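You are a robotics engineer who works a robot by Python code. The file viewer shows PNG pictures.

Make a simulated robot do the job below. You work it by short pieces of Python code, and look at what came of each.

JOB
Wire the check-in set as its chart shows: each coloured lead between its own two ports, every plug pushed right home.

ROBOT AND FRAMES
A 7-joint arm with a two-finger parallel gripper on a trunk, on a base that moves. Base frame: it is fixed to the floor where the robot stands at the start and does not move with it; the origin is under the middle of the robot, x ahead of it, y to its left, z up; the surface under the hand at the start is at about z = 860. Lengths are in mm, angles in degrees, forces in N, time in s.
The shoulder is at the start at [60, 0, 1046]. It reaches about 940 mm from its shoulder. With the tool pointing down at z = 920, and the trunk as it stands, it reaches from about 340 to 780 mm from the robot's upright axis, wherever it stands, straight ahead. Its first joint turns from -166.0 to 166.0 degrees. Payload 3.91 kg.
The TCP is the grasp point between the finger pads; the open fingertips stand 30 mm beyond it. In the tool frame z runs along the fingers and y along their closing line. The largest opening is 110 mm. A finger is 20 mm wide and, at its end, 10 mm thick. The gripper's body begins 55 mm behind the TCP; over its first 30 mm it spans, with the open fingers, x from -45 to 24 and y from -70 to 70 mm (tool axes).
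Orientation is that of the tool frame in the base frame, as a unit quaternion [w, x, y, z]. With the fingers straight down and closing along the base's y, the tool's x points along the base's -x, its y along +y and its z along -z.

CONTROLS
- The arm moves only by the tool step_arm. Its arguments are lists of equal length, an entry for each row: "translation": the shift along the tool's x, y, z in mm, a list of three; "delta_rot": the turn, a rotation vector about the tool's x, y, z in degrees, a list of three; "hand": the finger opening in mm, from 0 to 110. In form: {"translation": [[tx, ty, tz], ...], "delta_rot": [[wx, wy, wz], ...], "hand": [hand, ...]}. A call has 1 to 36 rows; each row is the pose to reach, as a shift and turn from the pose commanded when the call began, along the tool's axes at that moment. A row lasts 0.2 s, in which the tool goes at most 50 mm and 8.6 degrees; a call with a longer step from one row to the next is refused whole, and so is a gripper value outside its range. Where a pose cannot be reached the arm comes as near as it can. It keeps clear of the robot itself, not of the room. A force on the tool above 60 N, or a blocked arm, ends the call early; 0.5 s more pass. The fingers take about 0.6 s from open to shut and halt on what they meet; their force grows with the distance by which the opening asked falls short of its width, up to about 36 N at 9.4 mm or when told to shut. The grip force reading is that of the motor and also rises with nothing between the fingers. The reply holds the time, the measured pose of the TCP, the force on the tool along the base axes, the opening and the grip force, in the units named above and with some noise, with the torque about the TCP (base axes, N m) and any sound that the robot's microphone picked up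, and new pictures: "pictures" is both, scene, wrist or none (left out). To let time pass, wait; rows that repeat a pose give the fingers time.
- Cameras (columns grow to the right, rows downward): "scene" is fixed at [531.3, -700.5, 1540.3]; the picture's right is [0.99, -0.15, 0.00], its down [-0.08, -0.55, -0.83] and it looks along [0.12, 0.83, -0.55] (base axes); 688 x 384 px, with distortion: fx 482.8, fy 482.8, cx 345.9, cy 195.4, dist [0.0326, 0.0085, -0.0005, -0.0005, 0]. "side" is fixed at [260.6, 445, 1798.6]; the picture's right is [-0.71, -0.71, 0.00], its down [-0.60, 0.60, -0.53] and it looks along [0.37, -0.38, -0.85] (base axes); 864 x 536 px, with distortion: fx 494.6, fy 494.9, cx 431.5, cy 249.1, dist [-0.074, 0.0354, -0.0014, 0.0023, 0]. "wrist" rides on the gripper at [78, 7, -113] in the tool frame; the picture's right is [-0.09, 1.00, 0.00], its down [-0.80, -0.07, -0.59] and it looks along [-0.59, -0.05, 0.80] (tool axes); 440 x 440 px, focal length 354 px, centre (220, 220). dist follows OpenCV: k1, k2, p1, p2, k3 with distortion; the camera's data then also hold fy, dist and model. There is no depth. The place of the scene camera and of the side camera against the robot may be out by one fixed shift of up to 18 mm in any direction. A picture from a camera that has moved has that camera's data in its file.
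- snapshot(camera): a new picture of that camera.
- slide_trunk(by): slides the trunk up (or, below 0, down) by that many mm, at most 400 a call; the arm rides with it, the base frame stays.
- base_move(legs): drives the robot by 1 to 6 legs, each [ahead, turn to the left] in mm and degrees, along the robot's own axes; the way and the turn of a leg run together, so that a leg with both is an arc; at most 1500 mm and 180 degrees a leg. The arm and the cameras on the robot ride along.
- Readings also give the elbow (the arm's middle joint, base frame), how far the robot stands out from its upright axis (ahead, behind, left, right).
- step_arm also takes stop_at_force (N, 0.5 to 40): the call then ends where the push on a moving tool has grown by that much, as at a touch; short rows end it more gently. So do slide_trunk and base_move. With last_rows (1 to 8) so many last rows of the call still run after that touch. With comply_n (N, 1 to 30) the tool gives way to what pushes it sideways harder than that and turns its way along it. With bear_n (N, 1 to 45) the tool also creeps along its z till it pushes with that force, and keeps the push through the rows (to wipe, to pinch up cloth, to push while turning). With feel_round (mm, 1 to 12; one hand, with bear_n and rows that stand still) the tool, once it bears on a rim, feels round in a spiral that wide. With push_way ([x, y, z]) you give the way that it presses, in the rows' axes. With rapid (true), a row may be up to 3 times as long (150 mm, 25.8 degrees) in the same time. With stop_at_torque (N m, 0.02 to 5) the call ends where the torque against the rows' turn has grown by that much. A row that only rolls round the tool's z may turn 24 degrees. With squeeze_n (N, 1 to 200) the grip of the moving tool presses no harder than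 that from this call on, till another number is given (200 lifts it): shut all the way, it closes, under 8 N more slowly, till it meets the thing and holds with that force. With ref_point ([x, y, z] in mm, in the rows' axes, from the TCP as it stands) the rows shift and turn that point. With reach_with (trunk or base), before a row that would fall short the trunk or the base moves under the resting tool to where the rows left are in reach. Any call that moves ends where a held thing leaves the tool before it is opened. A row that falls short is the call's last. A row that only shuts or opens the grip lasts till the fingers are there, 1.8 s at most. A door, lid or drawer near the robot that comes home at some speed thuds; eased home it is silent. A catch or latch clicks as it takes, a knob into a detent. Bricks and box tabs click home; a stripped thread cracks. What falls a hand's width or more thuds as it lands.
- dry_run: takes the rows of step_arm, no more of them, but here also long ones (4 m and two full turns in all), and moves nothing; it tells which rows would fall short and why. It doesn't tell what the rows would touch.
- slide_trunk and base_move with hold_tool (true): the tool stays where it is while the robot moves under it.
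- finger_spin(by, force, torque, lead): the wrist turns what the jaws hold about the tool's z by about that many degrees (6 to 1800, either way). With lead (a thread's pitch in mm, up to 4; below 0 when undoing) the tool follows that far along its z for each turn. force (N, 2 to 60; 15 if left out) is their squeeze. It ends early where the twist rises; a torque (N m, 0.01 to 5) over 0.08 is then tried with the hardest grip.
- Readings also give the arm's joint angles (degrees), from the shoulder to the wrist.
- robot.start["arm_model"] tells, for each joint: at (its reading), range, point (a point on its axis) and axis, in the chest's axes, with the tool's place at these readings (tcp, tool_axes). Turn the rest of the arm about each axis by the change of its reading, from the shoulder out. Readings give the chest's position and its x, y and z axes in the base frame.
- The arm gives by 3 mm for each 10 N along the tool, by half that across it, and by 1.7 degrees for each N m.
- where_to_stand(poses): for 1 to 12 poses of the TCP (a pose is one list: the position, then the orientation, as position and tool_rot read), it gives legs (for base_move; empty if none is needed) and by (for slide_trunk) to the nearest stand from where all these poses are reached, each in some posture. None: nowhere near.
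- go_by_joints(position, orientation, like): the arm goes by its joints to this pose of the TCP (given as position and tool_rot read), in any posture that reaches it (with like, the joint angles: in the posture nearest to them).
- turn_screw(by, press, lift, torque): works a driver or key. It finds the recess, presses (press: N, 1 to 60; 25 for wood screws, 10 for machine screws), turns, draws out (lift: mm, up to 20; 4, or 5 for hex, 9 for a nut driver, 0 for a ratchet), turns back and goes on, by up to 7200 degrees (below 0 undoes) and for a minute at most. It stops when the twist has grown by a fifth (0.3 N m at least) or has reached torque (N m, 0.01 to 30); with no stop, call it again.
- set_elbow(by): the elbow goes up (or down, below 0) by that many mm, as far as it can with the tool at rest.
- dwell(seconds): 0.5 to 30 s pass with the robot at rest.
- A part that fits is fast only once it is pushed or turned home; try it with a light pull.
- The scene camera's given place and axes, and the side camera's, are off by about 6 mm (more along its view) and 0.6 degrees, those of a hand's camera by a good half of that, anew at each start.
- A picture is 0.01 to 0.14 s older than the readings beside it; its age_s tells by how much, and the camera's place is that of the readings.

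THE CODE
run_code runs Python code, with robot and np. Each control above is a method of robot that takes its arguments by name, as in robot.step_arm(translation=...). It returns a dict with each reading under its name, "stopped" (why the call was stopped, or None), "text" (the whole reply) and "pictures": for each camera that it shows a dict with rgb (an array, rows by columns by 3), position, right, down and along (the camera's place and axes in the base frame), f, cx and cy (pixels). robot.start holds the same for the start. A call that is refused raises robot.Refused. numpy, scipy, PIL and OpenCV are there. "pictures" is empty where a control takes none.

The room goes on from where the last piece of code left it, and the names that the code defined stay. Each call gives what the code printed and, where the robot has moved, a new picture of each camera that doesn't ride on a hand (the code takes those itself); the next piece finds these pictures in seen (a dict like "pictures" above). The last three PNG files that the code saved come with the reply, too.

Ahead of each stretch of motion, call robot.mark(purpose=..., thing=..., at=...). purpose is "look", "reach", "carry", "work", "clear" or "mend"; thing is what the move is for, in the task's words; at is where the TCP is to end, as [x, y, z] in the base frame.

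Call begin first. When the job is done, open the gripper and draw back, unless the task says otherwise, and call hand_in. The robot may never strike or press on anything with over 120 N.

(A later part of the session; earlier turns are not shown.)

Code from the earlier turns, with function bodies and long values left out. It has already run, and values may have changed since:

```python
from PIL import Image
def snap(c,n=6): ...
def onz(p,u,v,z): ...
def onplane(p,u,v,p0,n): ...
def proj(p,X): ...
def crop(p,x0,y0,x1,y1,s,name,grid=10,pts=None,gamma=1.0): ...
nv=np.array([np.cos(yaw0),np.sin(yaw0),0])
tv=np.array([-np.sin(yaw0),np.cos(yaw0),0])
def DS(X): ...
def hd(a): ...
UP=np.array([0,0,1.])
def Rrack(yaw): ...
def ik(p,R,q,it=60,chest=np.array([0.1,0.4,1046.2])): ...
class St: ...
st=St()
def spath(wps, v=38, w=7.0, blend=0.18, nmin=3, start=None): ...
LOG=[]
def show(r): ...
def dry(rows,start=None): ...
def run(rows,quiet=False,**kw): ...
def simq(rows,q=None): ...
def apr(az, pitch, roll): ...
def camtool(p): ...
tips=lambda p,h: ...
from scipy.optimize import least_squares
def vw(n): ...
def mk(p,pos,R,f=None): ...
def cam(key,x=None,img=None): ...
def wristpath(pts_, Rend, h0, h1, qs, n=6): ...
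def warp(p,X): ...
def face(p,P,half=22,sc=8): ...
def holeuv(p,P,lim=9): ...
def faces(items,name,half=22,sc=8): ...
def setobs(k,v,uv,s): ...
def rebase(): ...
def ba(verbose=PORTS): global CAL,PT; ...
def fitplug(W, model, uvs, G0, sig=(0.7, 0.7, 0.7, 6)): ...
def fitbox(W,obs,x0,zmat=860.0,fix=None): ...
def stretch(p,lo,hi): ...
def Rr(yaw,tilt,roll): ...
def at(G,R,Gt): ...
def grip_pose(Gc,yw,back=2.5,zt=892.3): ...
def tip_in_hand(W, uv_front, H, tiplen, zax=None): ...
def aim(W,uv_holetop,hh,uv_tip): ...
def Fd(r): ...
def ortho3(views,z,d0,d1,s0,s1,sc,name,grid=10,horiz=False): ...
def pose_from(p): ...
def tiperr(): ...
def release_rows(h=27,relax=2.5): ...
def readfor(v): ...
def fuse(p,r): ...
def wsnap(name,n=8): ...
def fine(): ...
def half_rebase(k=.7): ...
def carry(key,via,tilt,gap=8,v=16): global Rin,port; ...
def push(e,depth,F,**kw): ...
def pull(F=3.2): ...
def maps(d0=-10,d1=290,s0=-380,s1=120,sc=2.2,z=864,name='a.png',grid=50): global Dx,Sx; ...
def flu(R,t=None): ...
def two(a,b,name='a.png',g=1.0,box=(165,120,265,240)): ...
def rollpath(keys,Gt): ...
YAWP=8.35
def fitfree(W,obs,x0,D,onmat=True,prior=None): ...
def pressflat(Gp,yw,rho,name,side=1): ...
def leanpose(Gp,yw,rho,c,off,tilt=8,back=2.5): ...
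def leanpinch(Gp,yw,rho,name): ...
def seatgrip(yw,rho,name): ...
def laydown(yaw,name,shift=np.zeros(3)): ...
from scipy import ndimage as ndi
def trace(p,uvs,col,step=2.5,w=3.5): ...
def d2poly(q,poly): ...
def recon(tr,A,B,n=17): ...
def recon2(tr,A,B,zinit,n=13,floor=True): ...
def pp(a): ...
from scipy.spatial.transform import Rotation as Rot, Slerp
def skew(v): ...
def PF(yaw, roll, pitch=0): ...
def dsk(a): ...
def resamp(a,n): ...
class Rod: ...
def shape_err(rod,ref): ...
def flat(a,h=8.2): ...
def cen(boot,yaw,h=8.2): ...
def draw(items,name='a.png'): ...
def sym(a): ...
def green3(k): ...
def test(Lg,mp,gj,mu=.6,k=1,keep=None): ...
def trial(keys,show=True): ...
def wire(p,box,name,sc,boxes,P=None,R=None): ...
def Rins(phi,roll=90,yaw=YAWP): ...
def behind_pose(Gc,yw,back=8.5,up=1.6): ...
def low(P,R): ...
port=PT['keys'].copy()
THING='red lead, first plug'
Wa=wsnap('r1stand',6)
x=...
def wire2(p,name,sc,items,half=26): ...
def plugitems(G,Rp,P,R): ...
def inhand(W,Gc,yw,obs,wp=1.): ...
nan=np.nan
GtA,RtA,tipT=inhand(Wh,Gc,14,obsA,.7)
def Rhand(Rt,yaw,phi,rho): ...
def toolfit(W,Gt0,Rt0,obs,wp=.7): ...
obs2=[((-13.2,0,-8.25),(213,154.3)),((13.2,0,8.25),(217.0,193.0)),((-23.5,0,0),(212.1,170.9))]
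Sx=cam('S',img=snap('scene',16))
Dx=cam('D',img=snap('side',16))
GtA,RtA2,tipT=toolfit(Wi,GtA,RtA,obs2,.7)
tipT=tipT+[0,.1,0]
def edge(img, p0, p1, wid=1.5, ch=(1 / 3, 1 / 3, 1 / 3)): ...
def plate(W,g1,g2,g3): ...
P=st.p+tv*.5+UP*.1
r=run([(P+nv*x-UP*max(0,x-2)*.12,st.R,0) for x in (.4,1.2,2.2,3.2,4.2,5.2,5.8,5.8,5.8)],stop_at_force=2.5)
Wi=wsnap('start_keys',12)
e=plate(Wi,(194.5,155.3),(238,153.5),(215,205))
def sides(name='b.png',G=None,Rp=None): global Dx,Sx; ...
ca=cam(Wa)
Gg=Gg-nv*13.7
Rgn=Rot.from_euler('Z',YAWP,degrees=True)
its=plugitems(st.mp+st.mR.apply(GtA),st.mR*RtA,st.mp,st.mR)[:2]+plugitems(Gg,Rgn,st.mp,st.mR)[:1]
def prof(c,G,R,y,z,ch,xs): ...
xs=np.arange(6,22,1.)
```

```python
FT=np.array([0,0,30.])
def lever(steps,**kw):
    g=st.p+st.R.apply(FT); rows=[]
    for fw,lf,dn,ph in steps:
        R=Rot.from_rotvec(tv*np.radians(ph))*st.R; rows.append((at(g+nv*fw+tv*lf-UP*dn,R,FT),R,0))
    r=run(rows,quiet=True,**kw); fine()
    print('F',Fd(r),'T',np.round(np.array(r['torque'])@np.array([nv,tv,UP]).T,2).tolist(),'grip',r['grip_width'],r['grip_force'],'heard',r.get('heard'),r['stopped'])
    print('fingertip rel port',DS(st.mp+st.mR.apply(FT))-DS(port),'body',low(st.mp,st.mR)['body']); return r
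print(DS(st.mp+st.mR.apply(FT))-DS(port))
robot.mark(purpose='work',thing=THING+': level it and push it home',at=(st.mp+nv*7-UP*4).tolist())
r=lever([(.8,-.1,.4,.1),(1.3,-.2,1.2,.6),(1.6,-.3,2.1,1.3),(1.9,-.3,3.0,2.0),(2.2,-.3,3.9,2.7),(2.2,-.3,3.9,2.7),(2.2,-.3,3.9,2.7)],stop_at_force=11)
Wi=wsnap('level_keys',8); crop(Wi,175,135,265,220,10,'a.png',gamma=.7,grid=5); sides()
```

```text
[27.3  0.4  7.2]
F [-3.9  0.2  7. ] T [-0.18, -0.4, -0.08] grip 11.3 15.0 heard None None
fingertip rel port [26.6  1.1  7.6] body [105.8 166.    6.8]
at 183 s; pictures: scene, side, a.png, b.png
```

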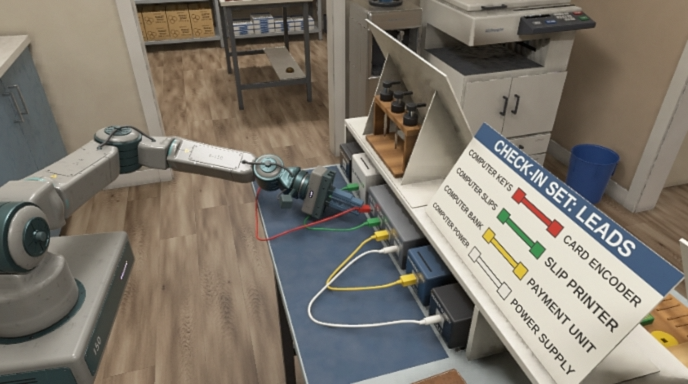

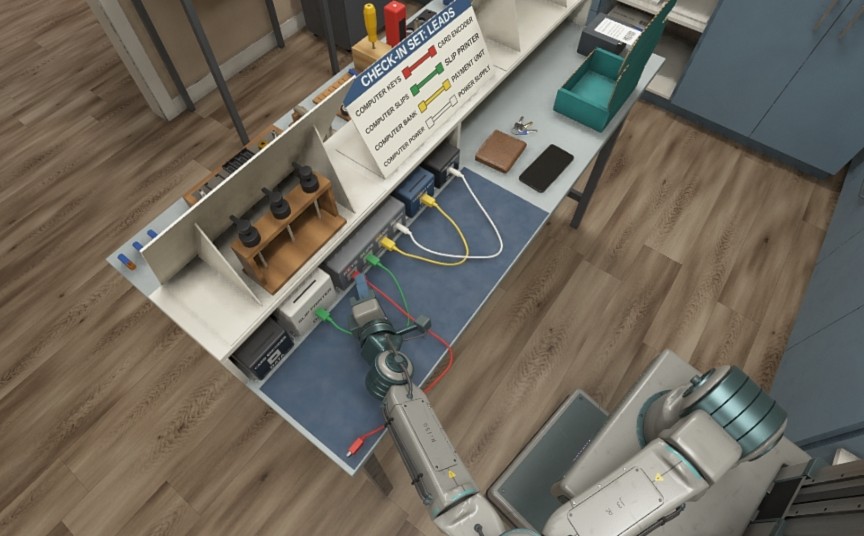

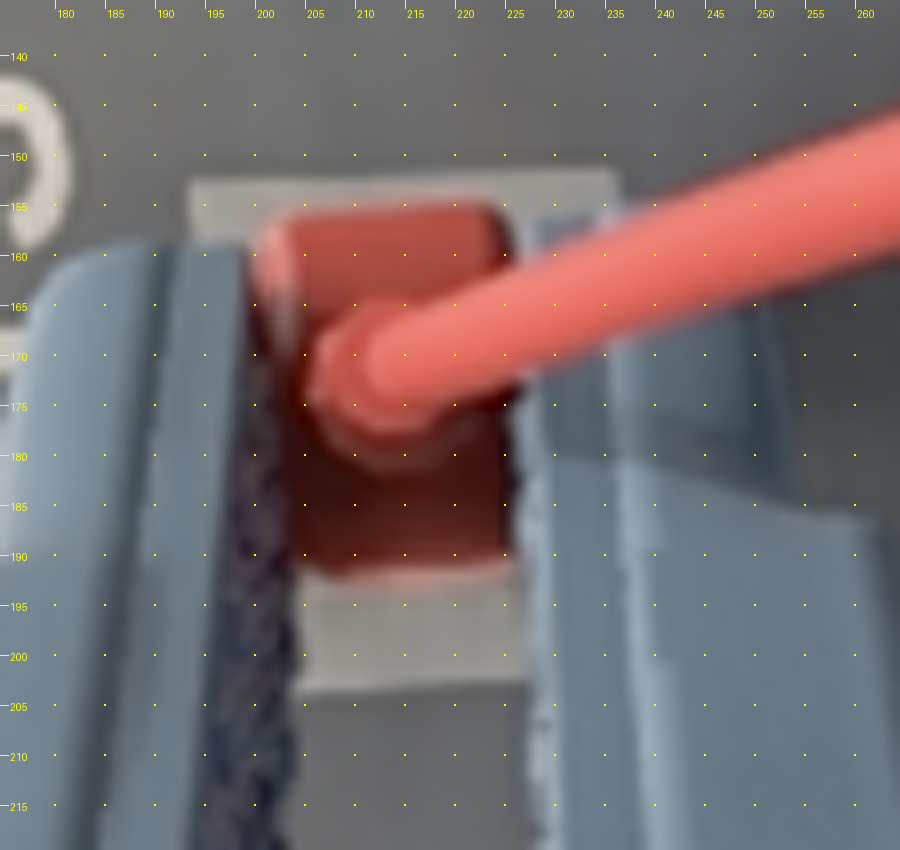

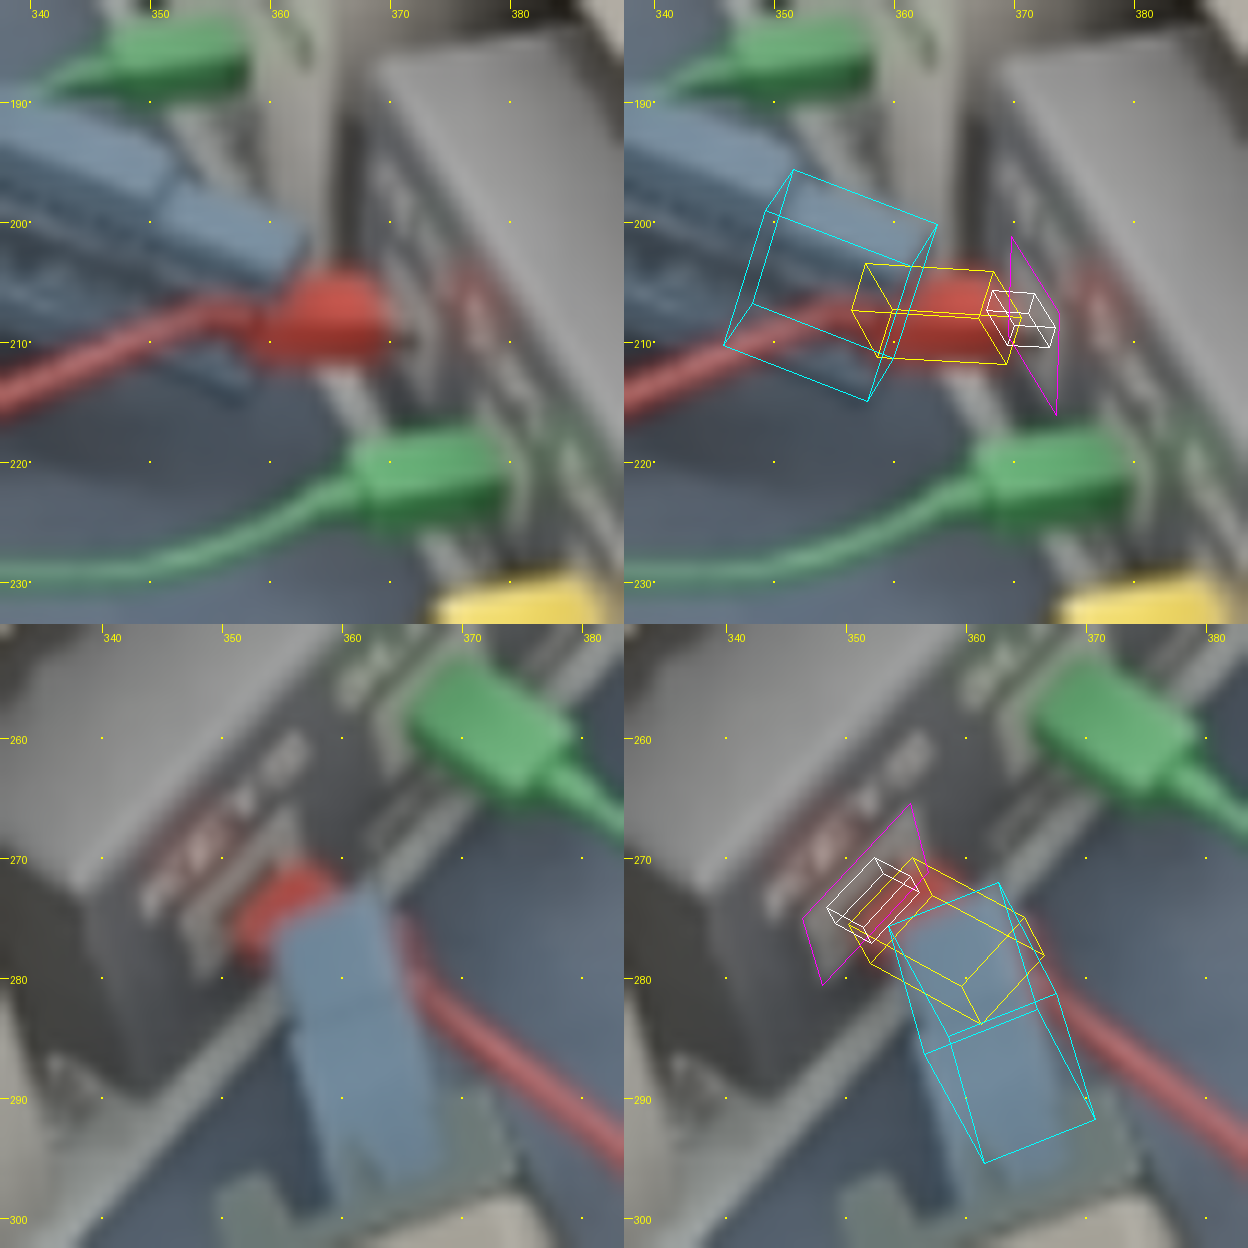

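```python
r=lever([(.2*k,-.1*k,1.0*k,.4*k) for k in (1,2,3,4,5,5,5)],stop_at_force=6)
Wi=wsnap('level_keys',8); crop(Wi,175,135,265,220,10,'a.png',gamma=.7,grid=5); sides()
```

```text
F [-2.  -0.1  2.8] T [-0.0, -0.09, -0.04] grip 11.9 7.8 heard None stopped in row 4: the force on the tool changed by as much as was asked; the commanded pose now lies on the row's line, as far along as the tool got
fingertip rel port [26.9  1.5  6.5] body [106.9 166.1   6.6]
at 184 s; pictures: scene, side, a.png, b.png
```

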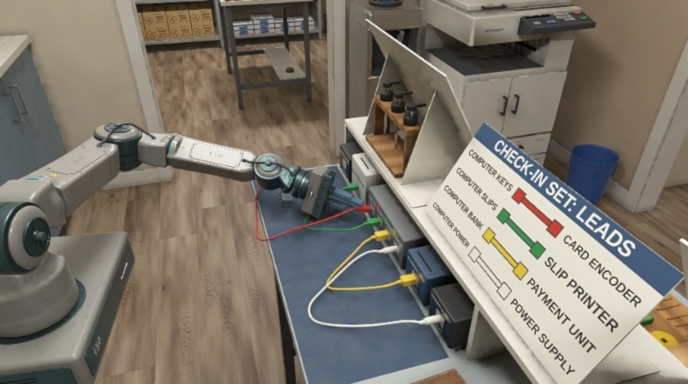

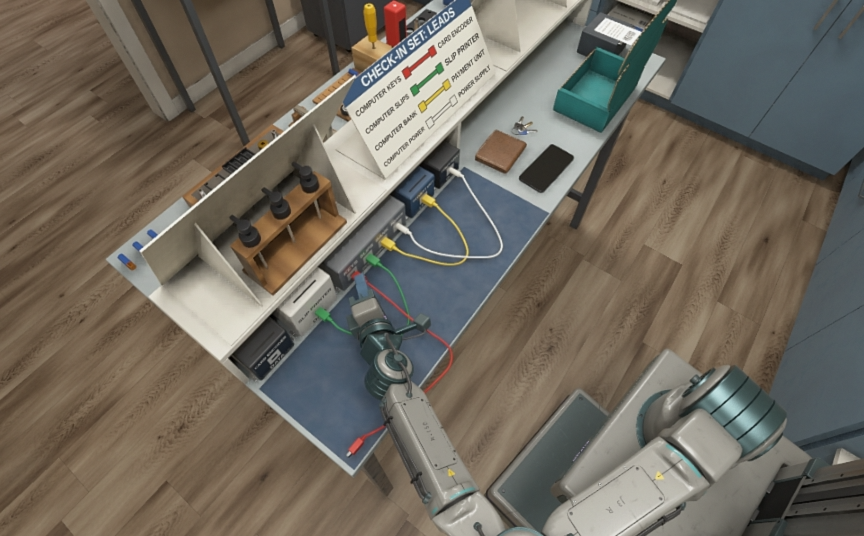

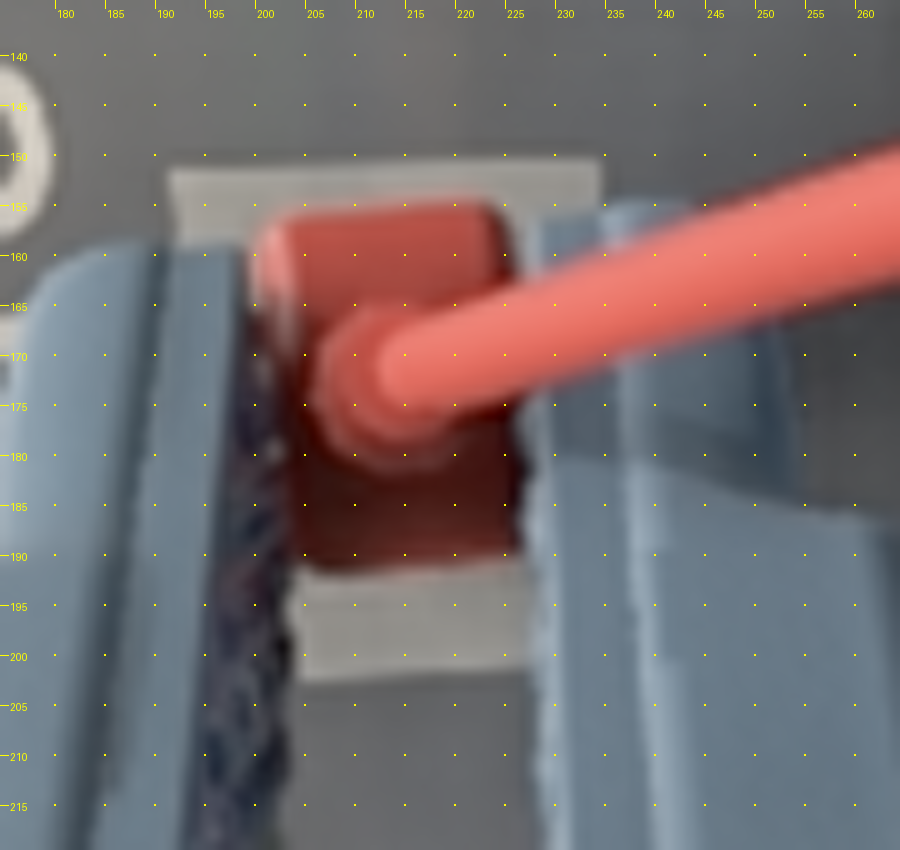

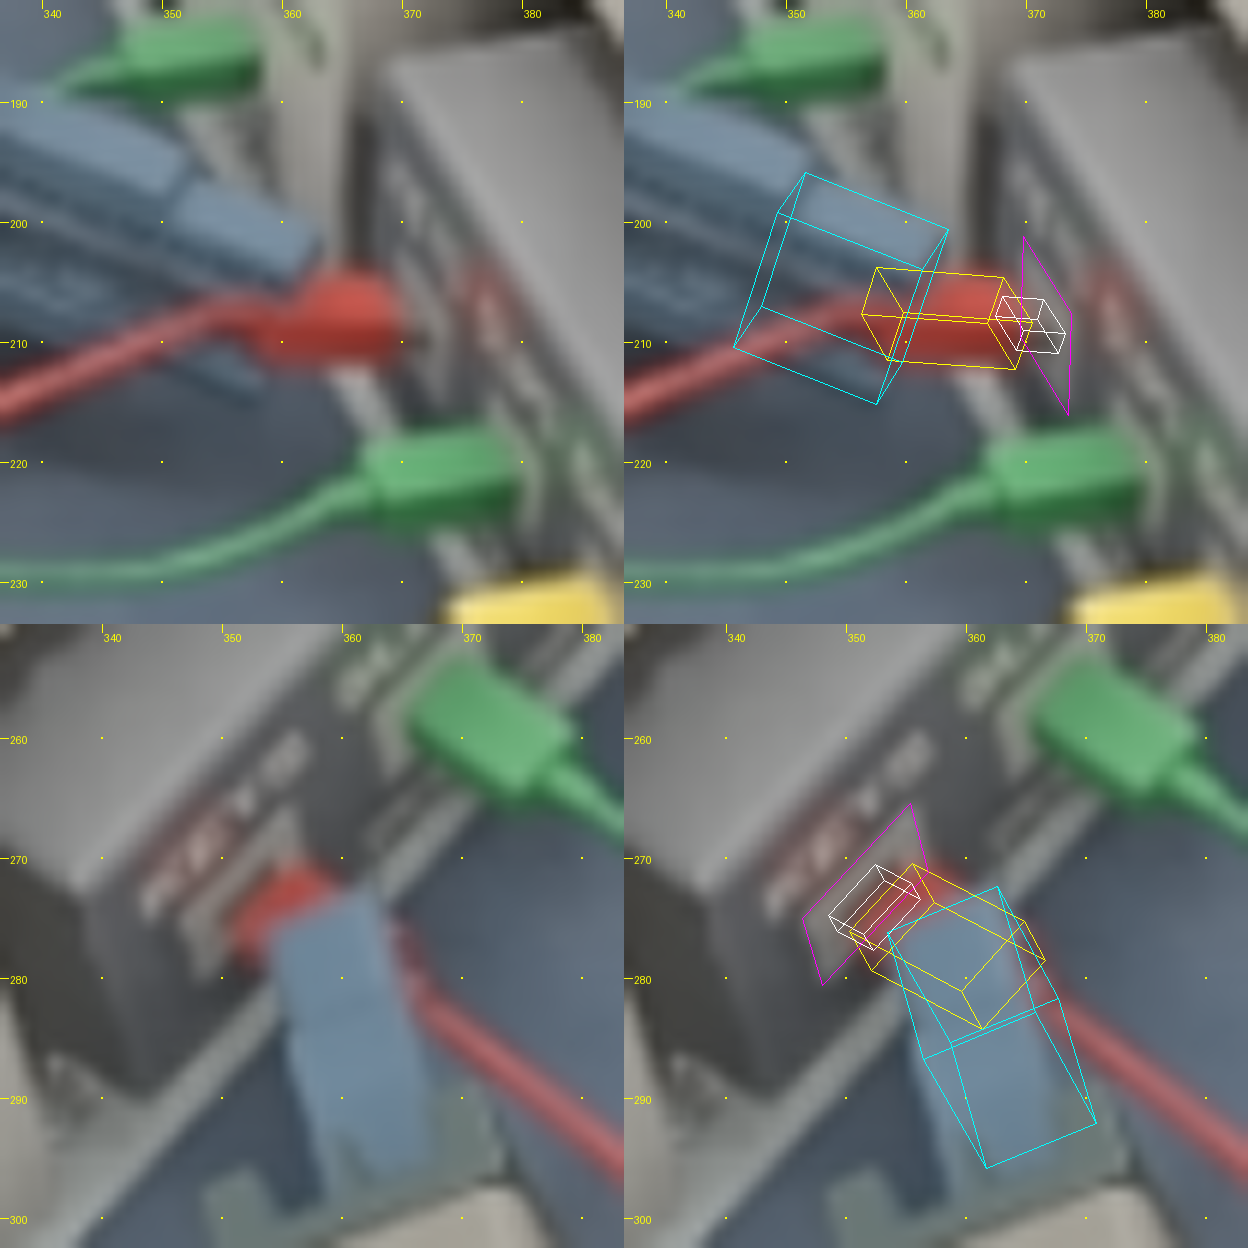

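```python
r=lever([(.5+.25*k,-.2*k,1.05*k,.25*k) for k in (1,2,3,4,5,6,7,7,7)],stop_at_force=13)
Wi=wsnap('level_keys',8); crop(Wi,175,135,265,220,10,'a.png',gamma=.7,grid=5); sides()
```

```text
F [-3.7  1.7  4.6] T [-0.05, -0.16, 0.0] grip 15.2 8.3 heard None None
fingertip rel port [24.6  1.4  0.4] body [106.1 165.9   3.7]
at 186 s; pictures: scene, side, a.png, b.png
```

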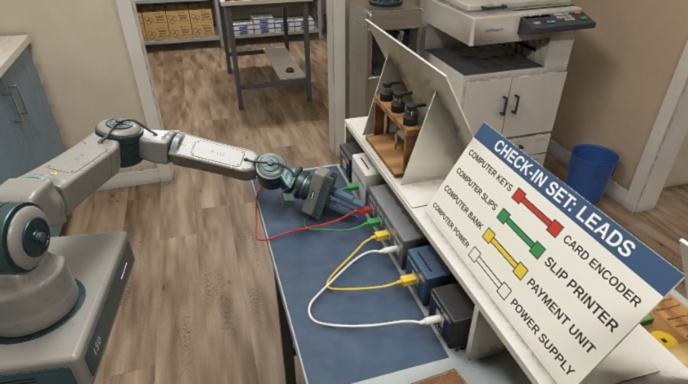

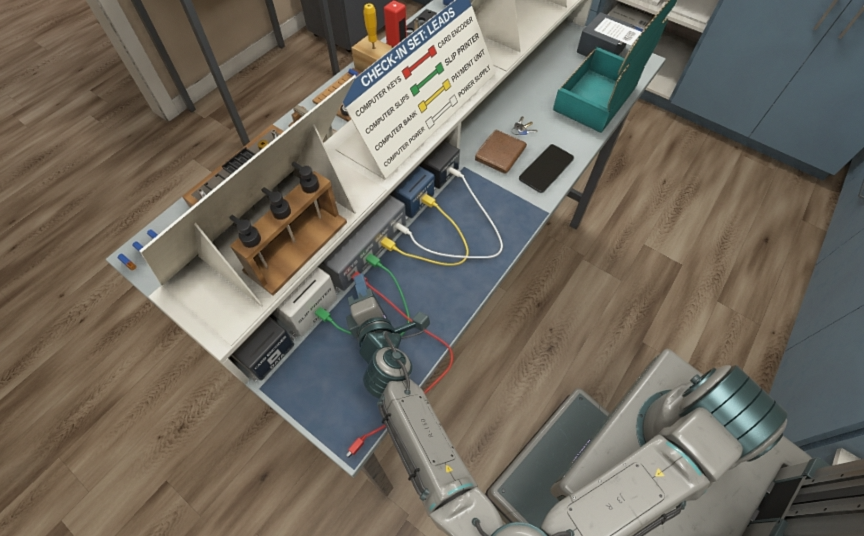

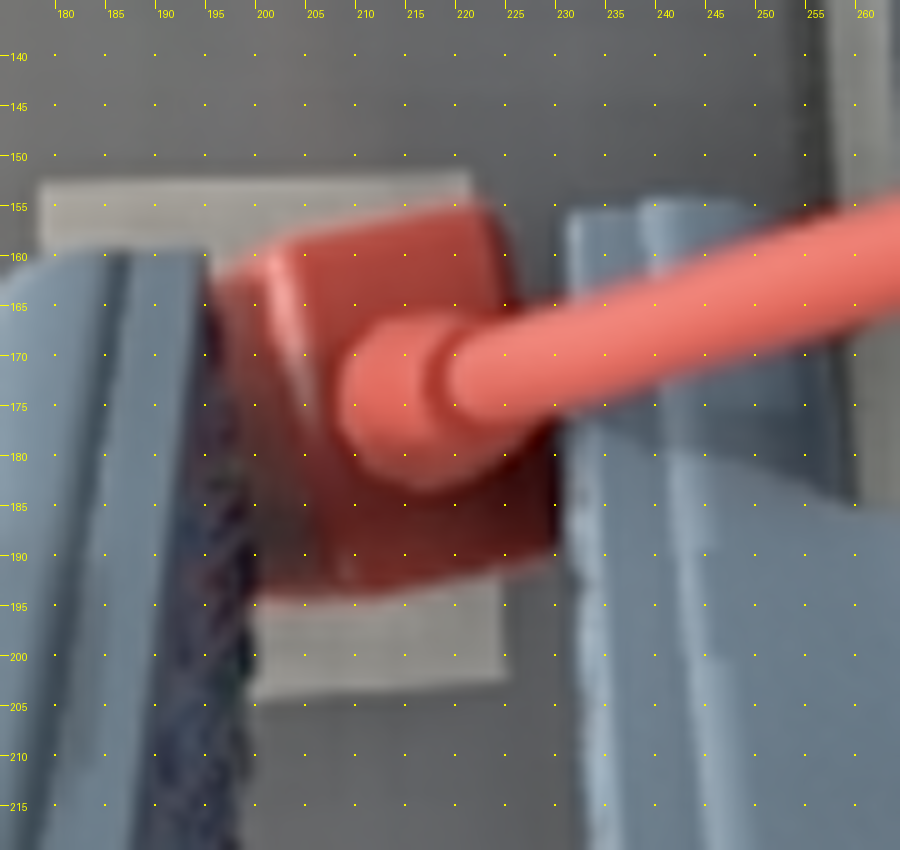

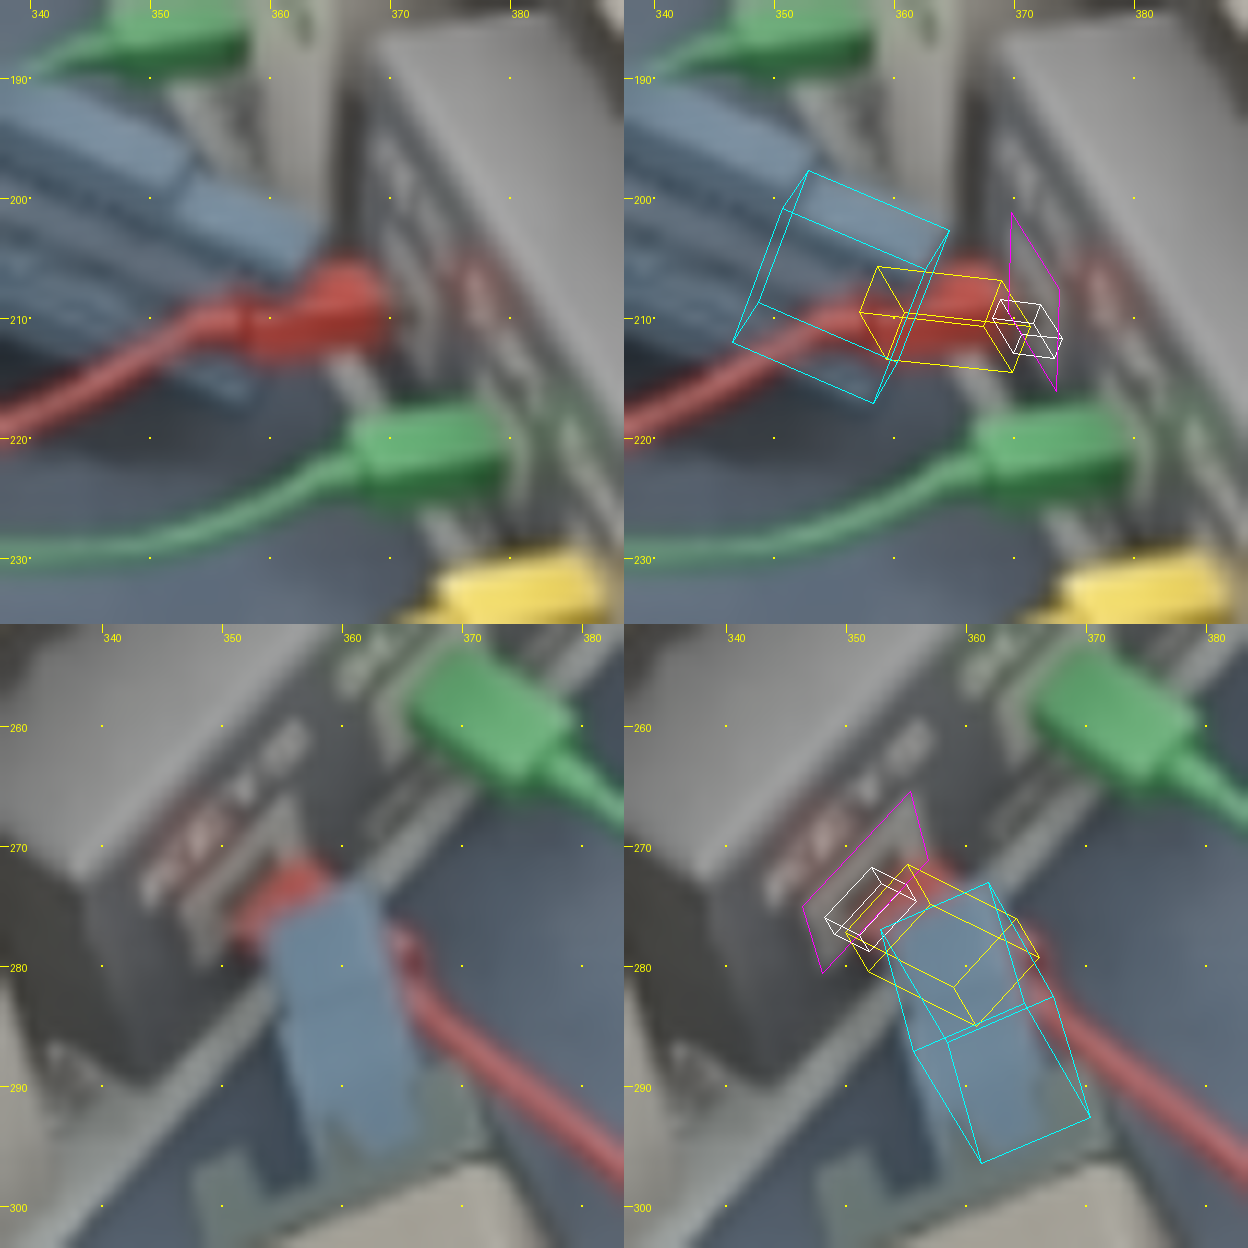

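```python
PLC=[((0,-14.2,12.1)),((0,-14.2,-12.1)),((0,14.2,-12.1))]
Rport=Rot.from_euler('Z',YAWP,degrees=True)
def relfit(W,plobs,obs,depth=2.,wd=.5):
    c=cam(W)
    s=least_squares(lambda x:np.nan_to_num((proj(c,[port+Rport.apply(np.array(m)+[0,*x]) for m,uv in plobs])-np.array([uv for m,uv in plobs],float)).ravel()),[0,0]); p0=port+Rport.apply([0,*s.x]); print('plate off',s.x,s.fun)
    def pose(x): R=Rport*Rot.from_euler('ZYX',x[3:],degrees=True); return p0+Rport.apply(x[:3])-R.apply([22.7,0,0]),R
    def res(x):
        G,R=pose(x); return np.r_[np.nan_to_num((proj(c,[G+R.apply(m) for m,uv in obs])-np.array([uv for m,uv in obs],float)).ravel()),(x[0]-depth)*wd]
    s=least_squares(res,[depth,0,0,0,0,0]); print('tip in,left,up',s.x[:3],'yaw,pitch(down),roll(left up)',s.x[3:],'res',s.fun); return pose(s.x)
def handatt(R=None): return (Rport.inv()*(st.mR if R is None else R)*RtA).as_euler('ZYX',degrees=True)
G_,Rp_=relfit(Wi,list(zip(PLC,[(178.3,152.4),(221.6,151.6),(225.3,202.3)])),[((-13.3,-8.25,5.5),(200.3,158.4)),((-13.3,-8.25,-5.5),(223.8,154.2)),((-13.3,8.25,-5.5),(231.8,190.1)),((-13.3,8.25,5.5),(208.3,194.8)),((-23.5,0,0),(223.3,172.0)),((6,8.25,5.0),(nan,194.2))])
print('hand',handatt(),handatt(st.R)); print('rel rotvec in tool',np.degrees((st.mR.inv()*Rp_*RtA.inv()).as_rotvec()))
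its=plugitems(G_,Rp_,st.mp,st.mR)[:2]+[(port,Rport,((0,0),(-6.65,6.65),(-2.8,2.8)),'magenta')]
wire2(cam(Wi),'a.png',11,its,38)
Image.fromarray(np.concatenate([wire2(Sx,None,18,its,22),wire2(Dx,None,18,its,22)],0)).save('b.png')
```

```text
plate off [0.6 0.9] [ 0.1  0.1 -0.  -0.3 -0.1  0.2]
tip in,left,up [ 1.6 -0.1  2.2] yaw,pitch(down),roll(left up) [-2.4 -0.4 -8.8] res [ 0.5 -0.1  0.  -0.4 -0.6 -0.6  0.3 -0.2 -0.3  0.6  0.   0.5 -0.2]
hand [ 0.3 18.8 -0.1] [ 0.  18.1 -0.3]
rel rotvec in tool [20.2  4.2  3.9]
at 186 s; pictures: a.png, b.png
```

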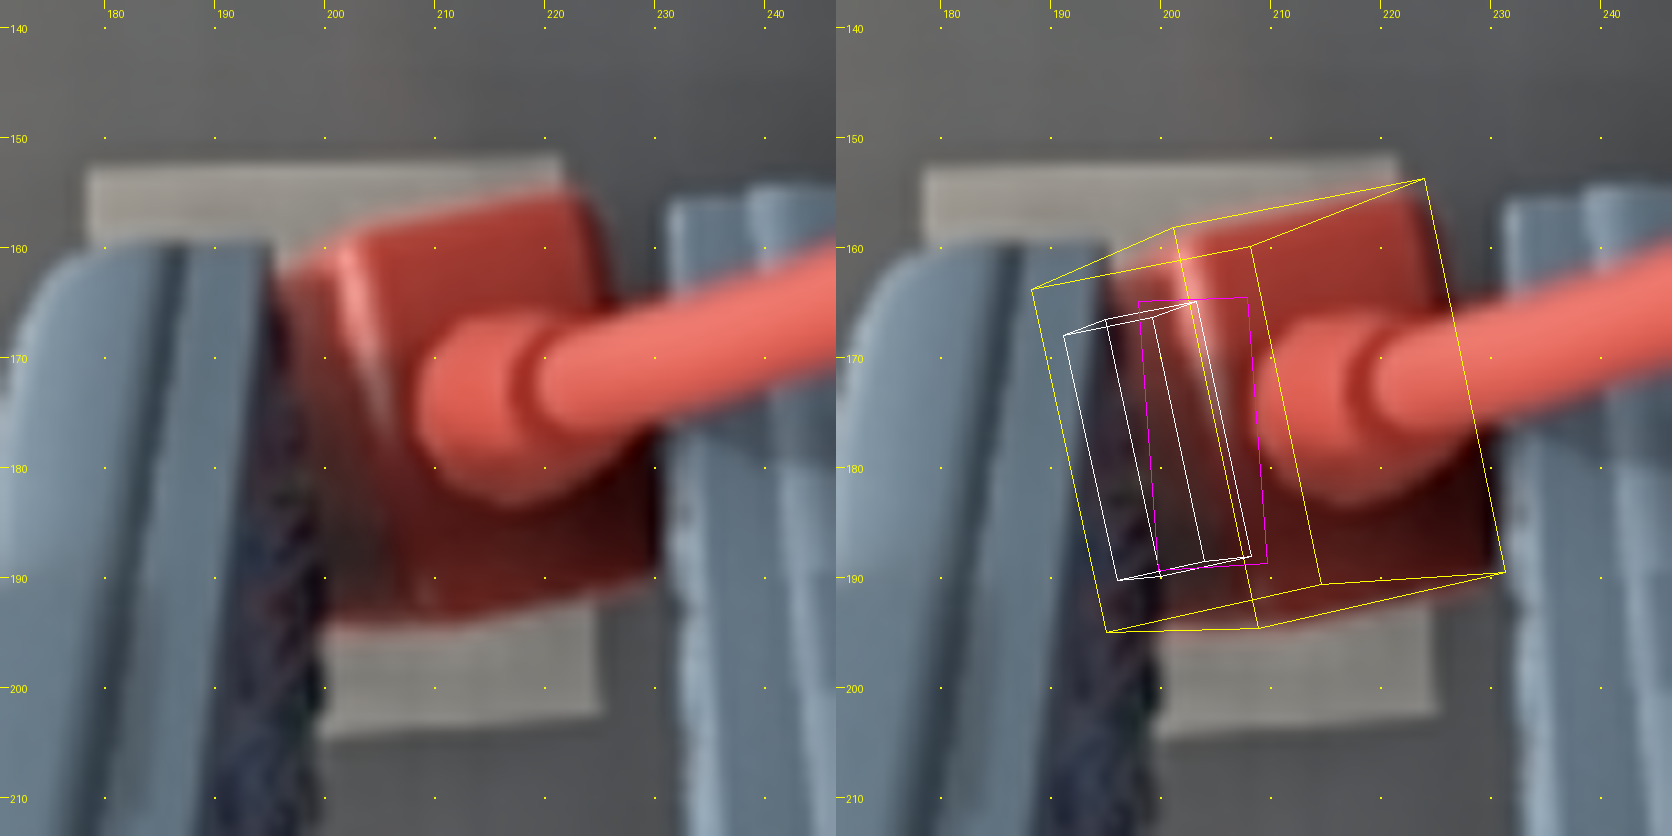

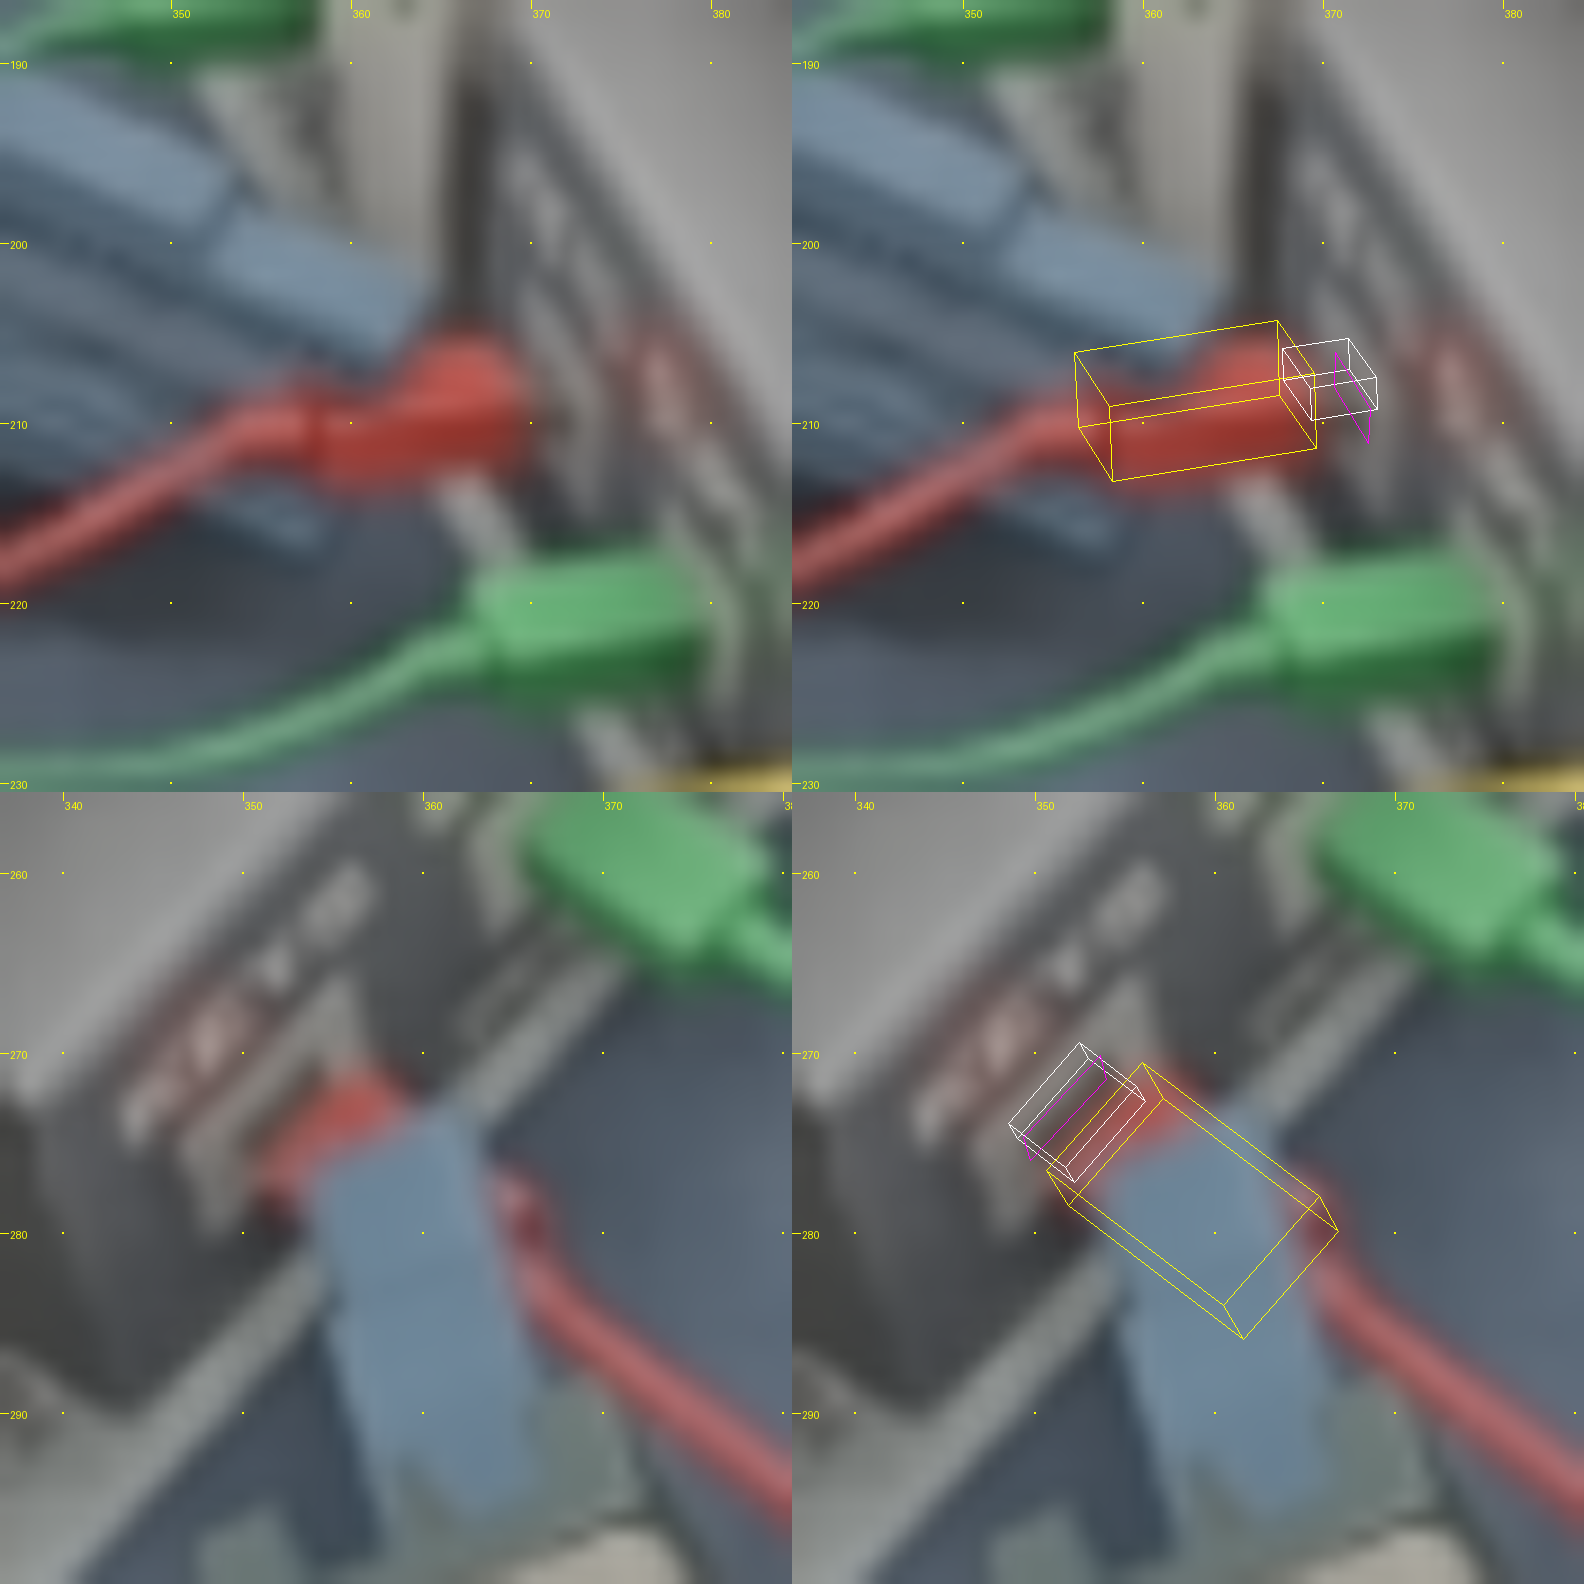

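```python
def lever(steps,**kw):
    g=st.p+st.R.apply(FT); rows=[]
    for fw,lf,dn,ph,ro in steps:
        R=Rot.from_rotvec(nv*np.radians(ro))*Rot.from_rotvec(tv*np.radians(ph))*st.R; rows.append((at(g+nv*fw+tv*lf-UP*dn,R,FT),R,0))
    r=run(rows,quiet=True,**kw); fine()
    print('F',Fd(r),'T',np.round(np.array(r['torque'])@np.array([nv,tv,UP]).T,2).tolist(),'grip',r['grip_width'],r['grip_force'],'heard',r.get('heard'),r['stopped'])
    print('fingertip rel port',DS(st.mp+st.mR.apply(FT))-DS(port),'body',low(st.mp,st.mR)['body'],'tool x,z slope',np.degrees(np.arcsin(st.mR.apply([[1,0,0],[0,0,1]])[:,2])),'q',r['joint angles']); return r
print('tool x,z slope',np.degrees(np.arcsin(st.mR.apply([[1,0,0],[0,0,1]])[:,2])),np.degrees(np.arcsin((Rot.from_rotvec(nv*np.radians(8.5))*Rot.from_rotvec(tv*np.radians(-3.8))*st.mR).apply([[1,0,0],[0,0,1]])[:,2])))
r=lever([(1.5*k,-.9*k,1.1*k,-3.8*k,8.5*k) for k in (.1,.3,.5,.7,.9,1,1,1)],stop_at_force=8)
Wi=wsnap('level_keys',8); crop(Wi,175,135,265,220,10,'a.png',gamma=.7,grid=5); sides(G=port-nv*20,Rp=Rport)
```

```text
tool x,z slope [ 10.8 -15.8] [  1.6 -17.4]
F [-6.2  2.1  4. ] T [-0.05, -0.19, -0.02] grip 15.2 7.9 heard None None
fingertip rel port [23.9  0.2 -1.8] body [102.9 169.7   7.2] tool x,z slope [  1.5 -17.5] q [-80.2, 88.3, -76.4, 99.8, 37.0, 6.7, -36.5]
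at 188 s; pictures: scene, side, a.png, b.png
```

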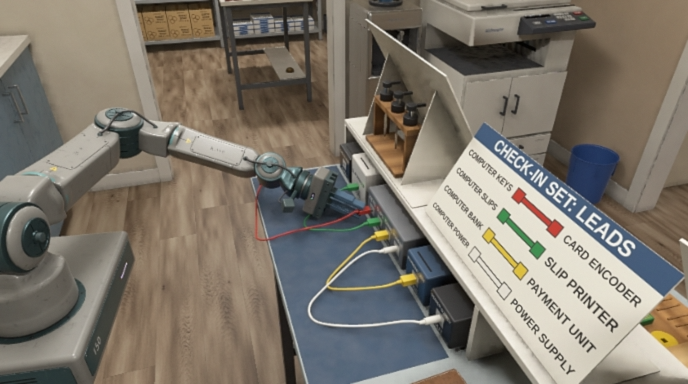

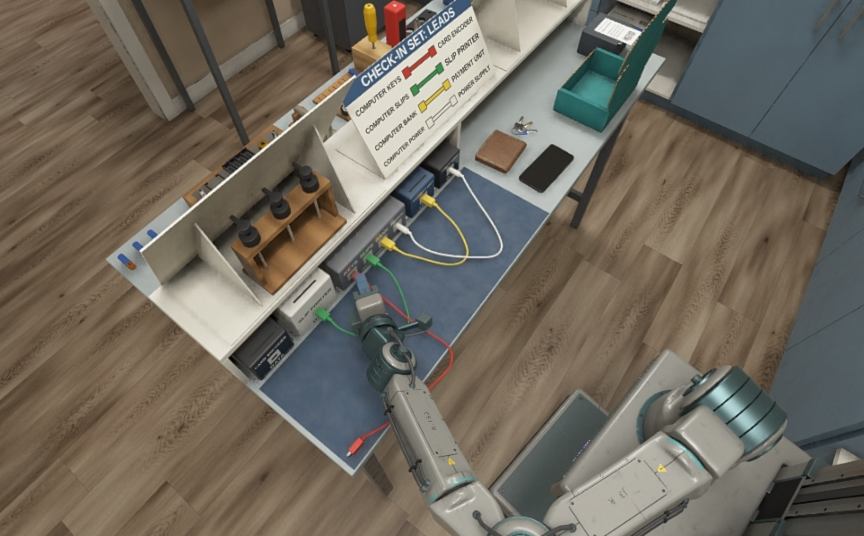

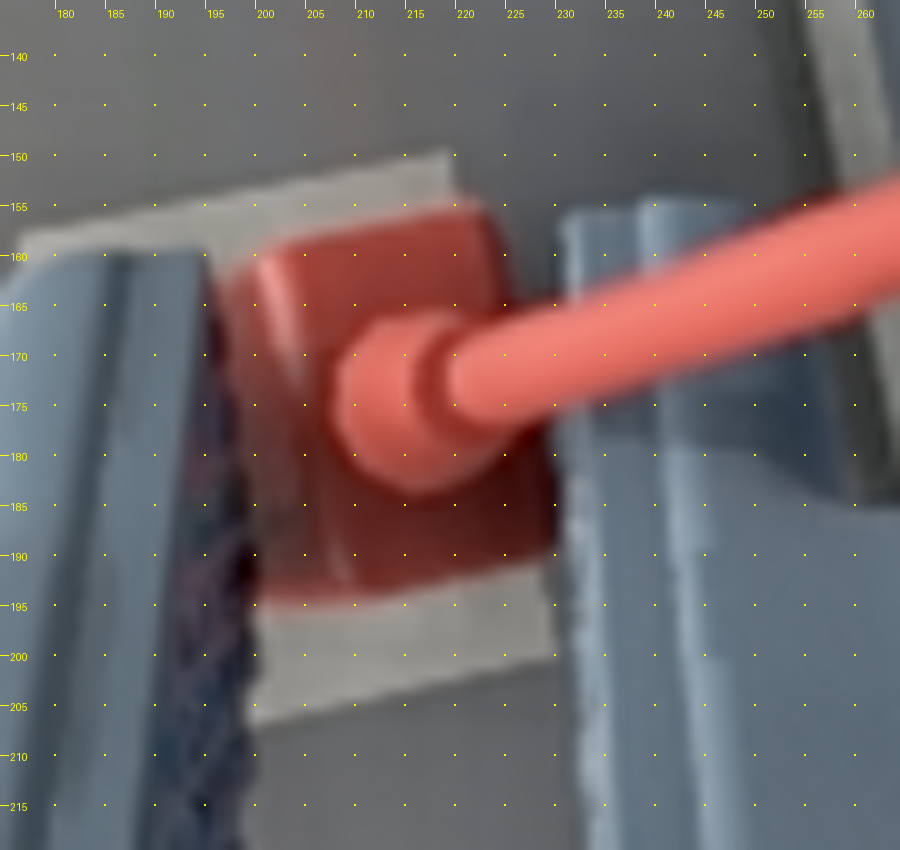

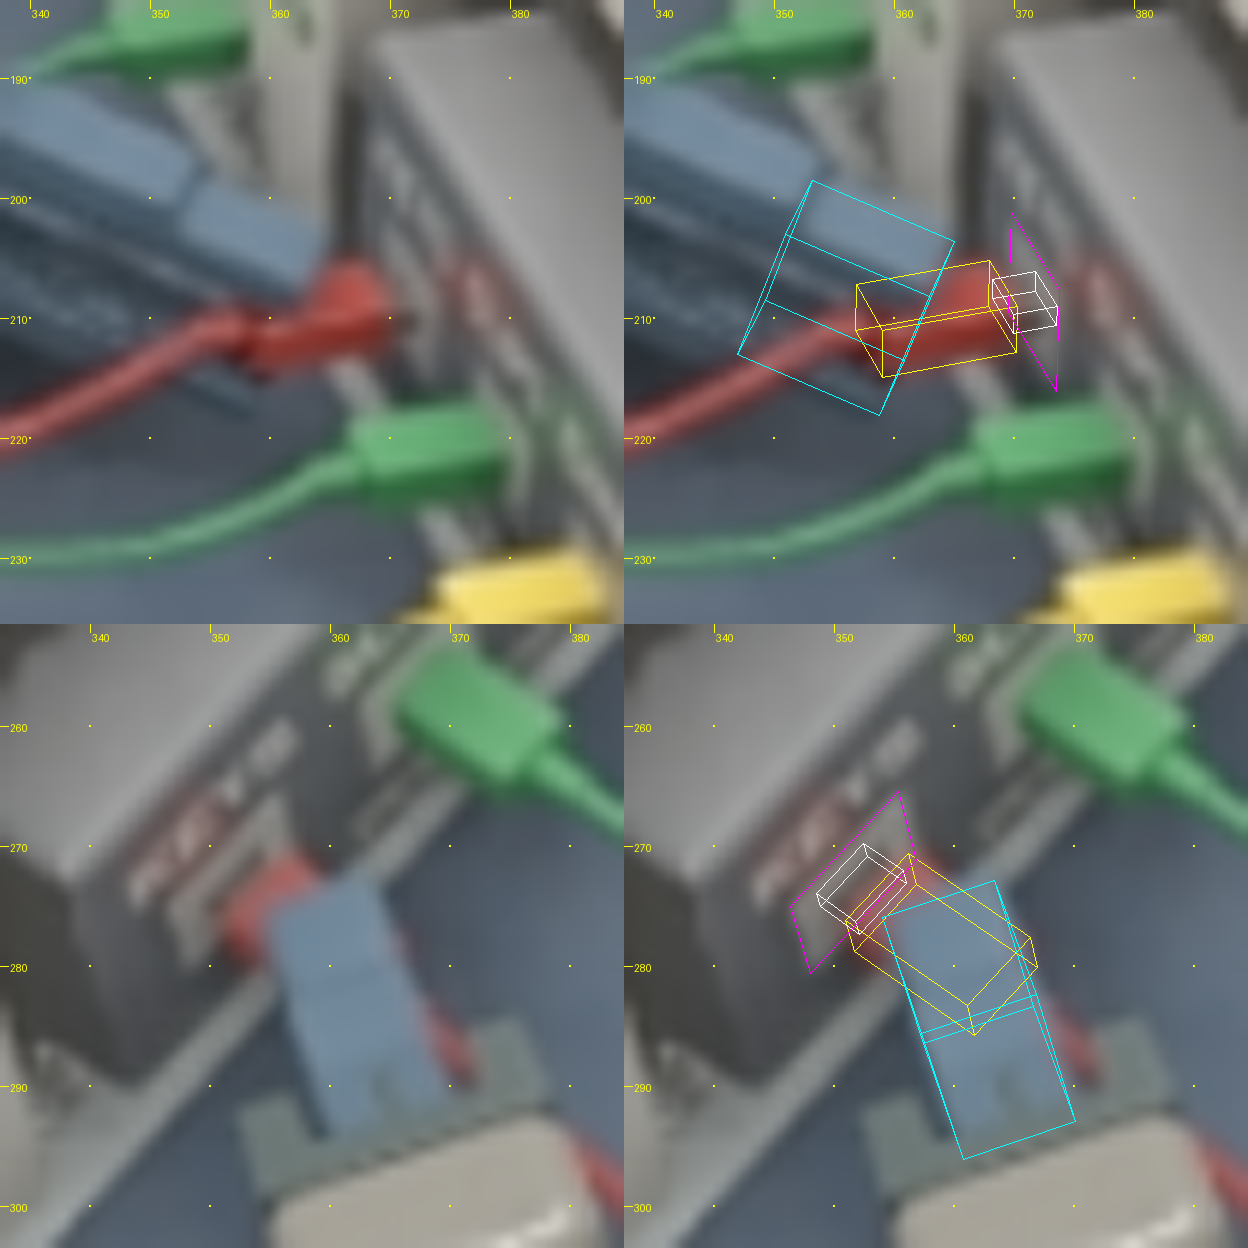

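```python
G_,Rp_=relfit(Wi,list(zip(PLC,[(176.2,157.8),(219.3,149.3),(230.3,200.3)])),[((-13.3,-8.25,5.5),(200.0,158.5)),((-13.3,-8.25,-5.5),(223.6,154.3)),((-13.3,8.25,-5.5),(231.6,190.1)),((-13.3,8.25,5.5),(208.0,194.9)),((-25,0,0),(222.8,172.1)),((6,8.25,5.0),(nan,195.0))],depth=3)
for r_ in LOG:
    F=Fd(r_)
    if abs(F[0])>2 and DS(r_['position'])[0]<70: print(r_['time'],DS(r_['position']),F,r_.get('heard'),r_['grip_width'],bool(r_['stopped']))
```

```text
plate off [-0.1 -0.3] [ 0.   0.1 -0.1  0.2  0.  -0.3]
tip in,left,up [ 2.5 -0.6  1.5] yaw,pitch(down),roll(left up) [-2.1 -1.6  0. ] res [ 0.4  0.1  0.  -0.2 -0.6 -0.4  0.2 -0.1 -0.1  0.3  0.   0.3 -0.2]
50.9 [  33.7 -146.8  921.6] [-8.8  0.  -0.1] snap 15.5 False
51.9 [  32.4 -148.   920.5] [-12.6  -0.    0.5] None 15.5 False
53.2 [  32.7 -147.2  921.5] [ 6.6 -2.1 -0.3] None 15.5 False
64.6 [ 35.4  -1.4 921.1] [-13.5  -0.2   1.3] snap 15.6 False
65.7 [ 35.2  -1.6 921.4] [ 4.6 -0.2 -0.6] None 15.6 False
80.7 [  25.7 -252.3  921.4] [-13.2   0.8   0.3] snap 11.1 False
94.8 [ 30.7 -53.1 921.5] [-11.2   0.1   1. ] snap 11.0 False
95.9 [ 31.1 -53.1 921.1] [ 4.7 -0.2 -0.6] None 11.0 False
129.9 [ 31.2  47.3 924.2] [-13.6  -1.    2.4] snap 15.6 False
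131.0 [ 31.7  47.3 923.7] [ 2.2  0.5 -0.2] None 15.6 False
143.5 [ 32.3 202.5 925.7] [-12.   -0.5  -0.9] snap 15.5 False
144.6 [ 32.8 202.4 925.3] [ 2.5  2.  -1.6] None 15.5 False
182.8 [ 60.1 115.6 910.2] [-3.9  0.2  7. ] None 11.3 False
184.1 [ 60.2 115.8 909.5] [-2.  -0.1  2.8] None 11.9 True
186.2 [ 57.4 116.3 904.3] [-3.7  1.7  4.6] None 15.2 False
188.0 [ 57.9 112.9 903.5] [-6.2  2.1  4. ] None 15.2 False
at 188 s; pictures: none, as the robot has not moved
```

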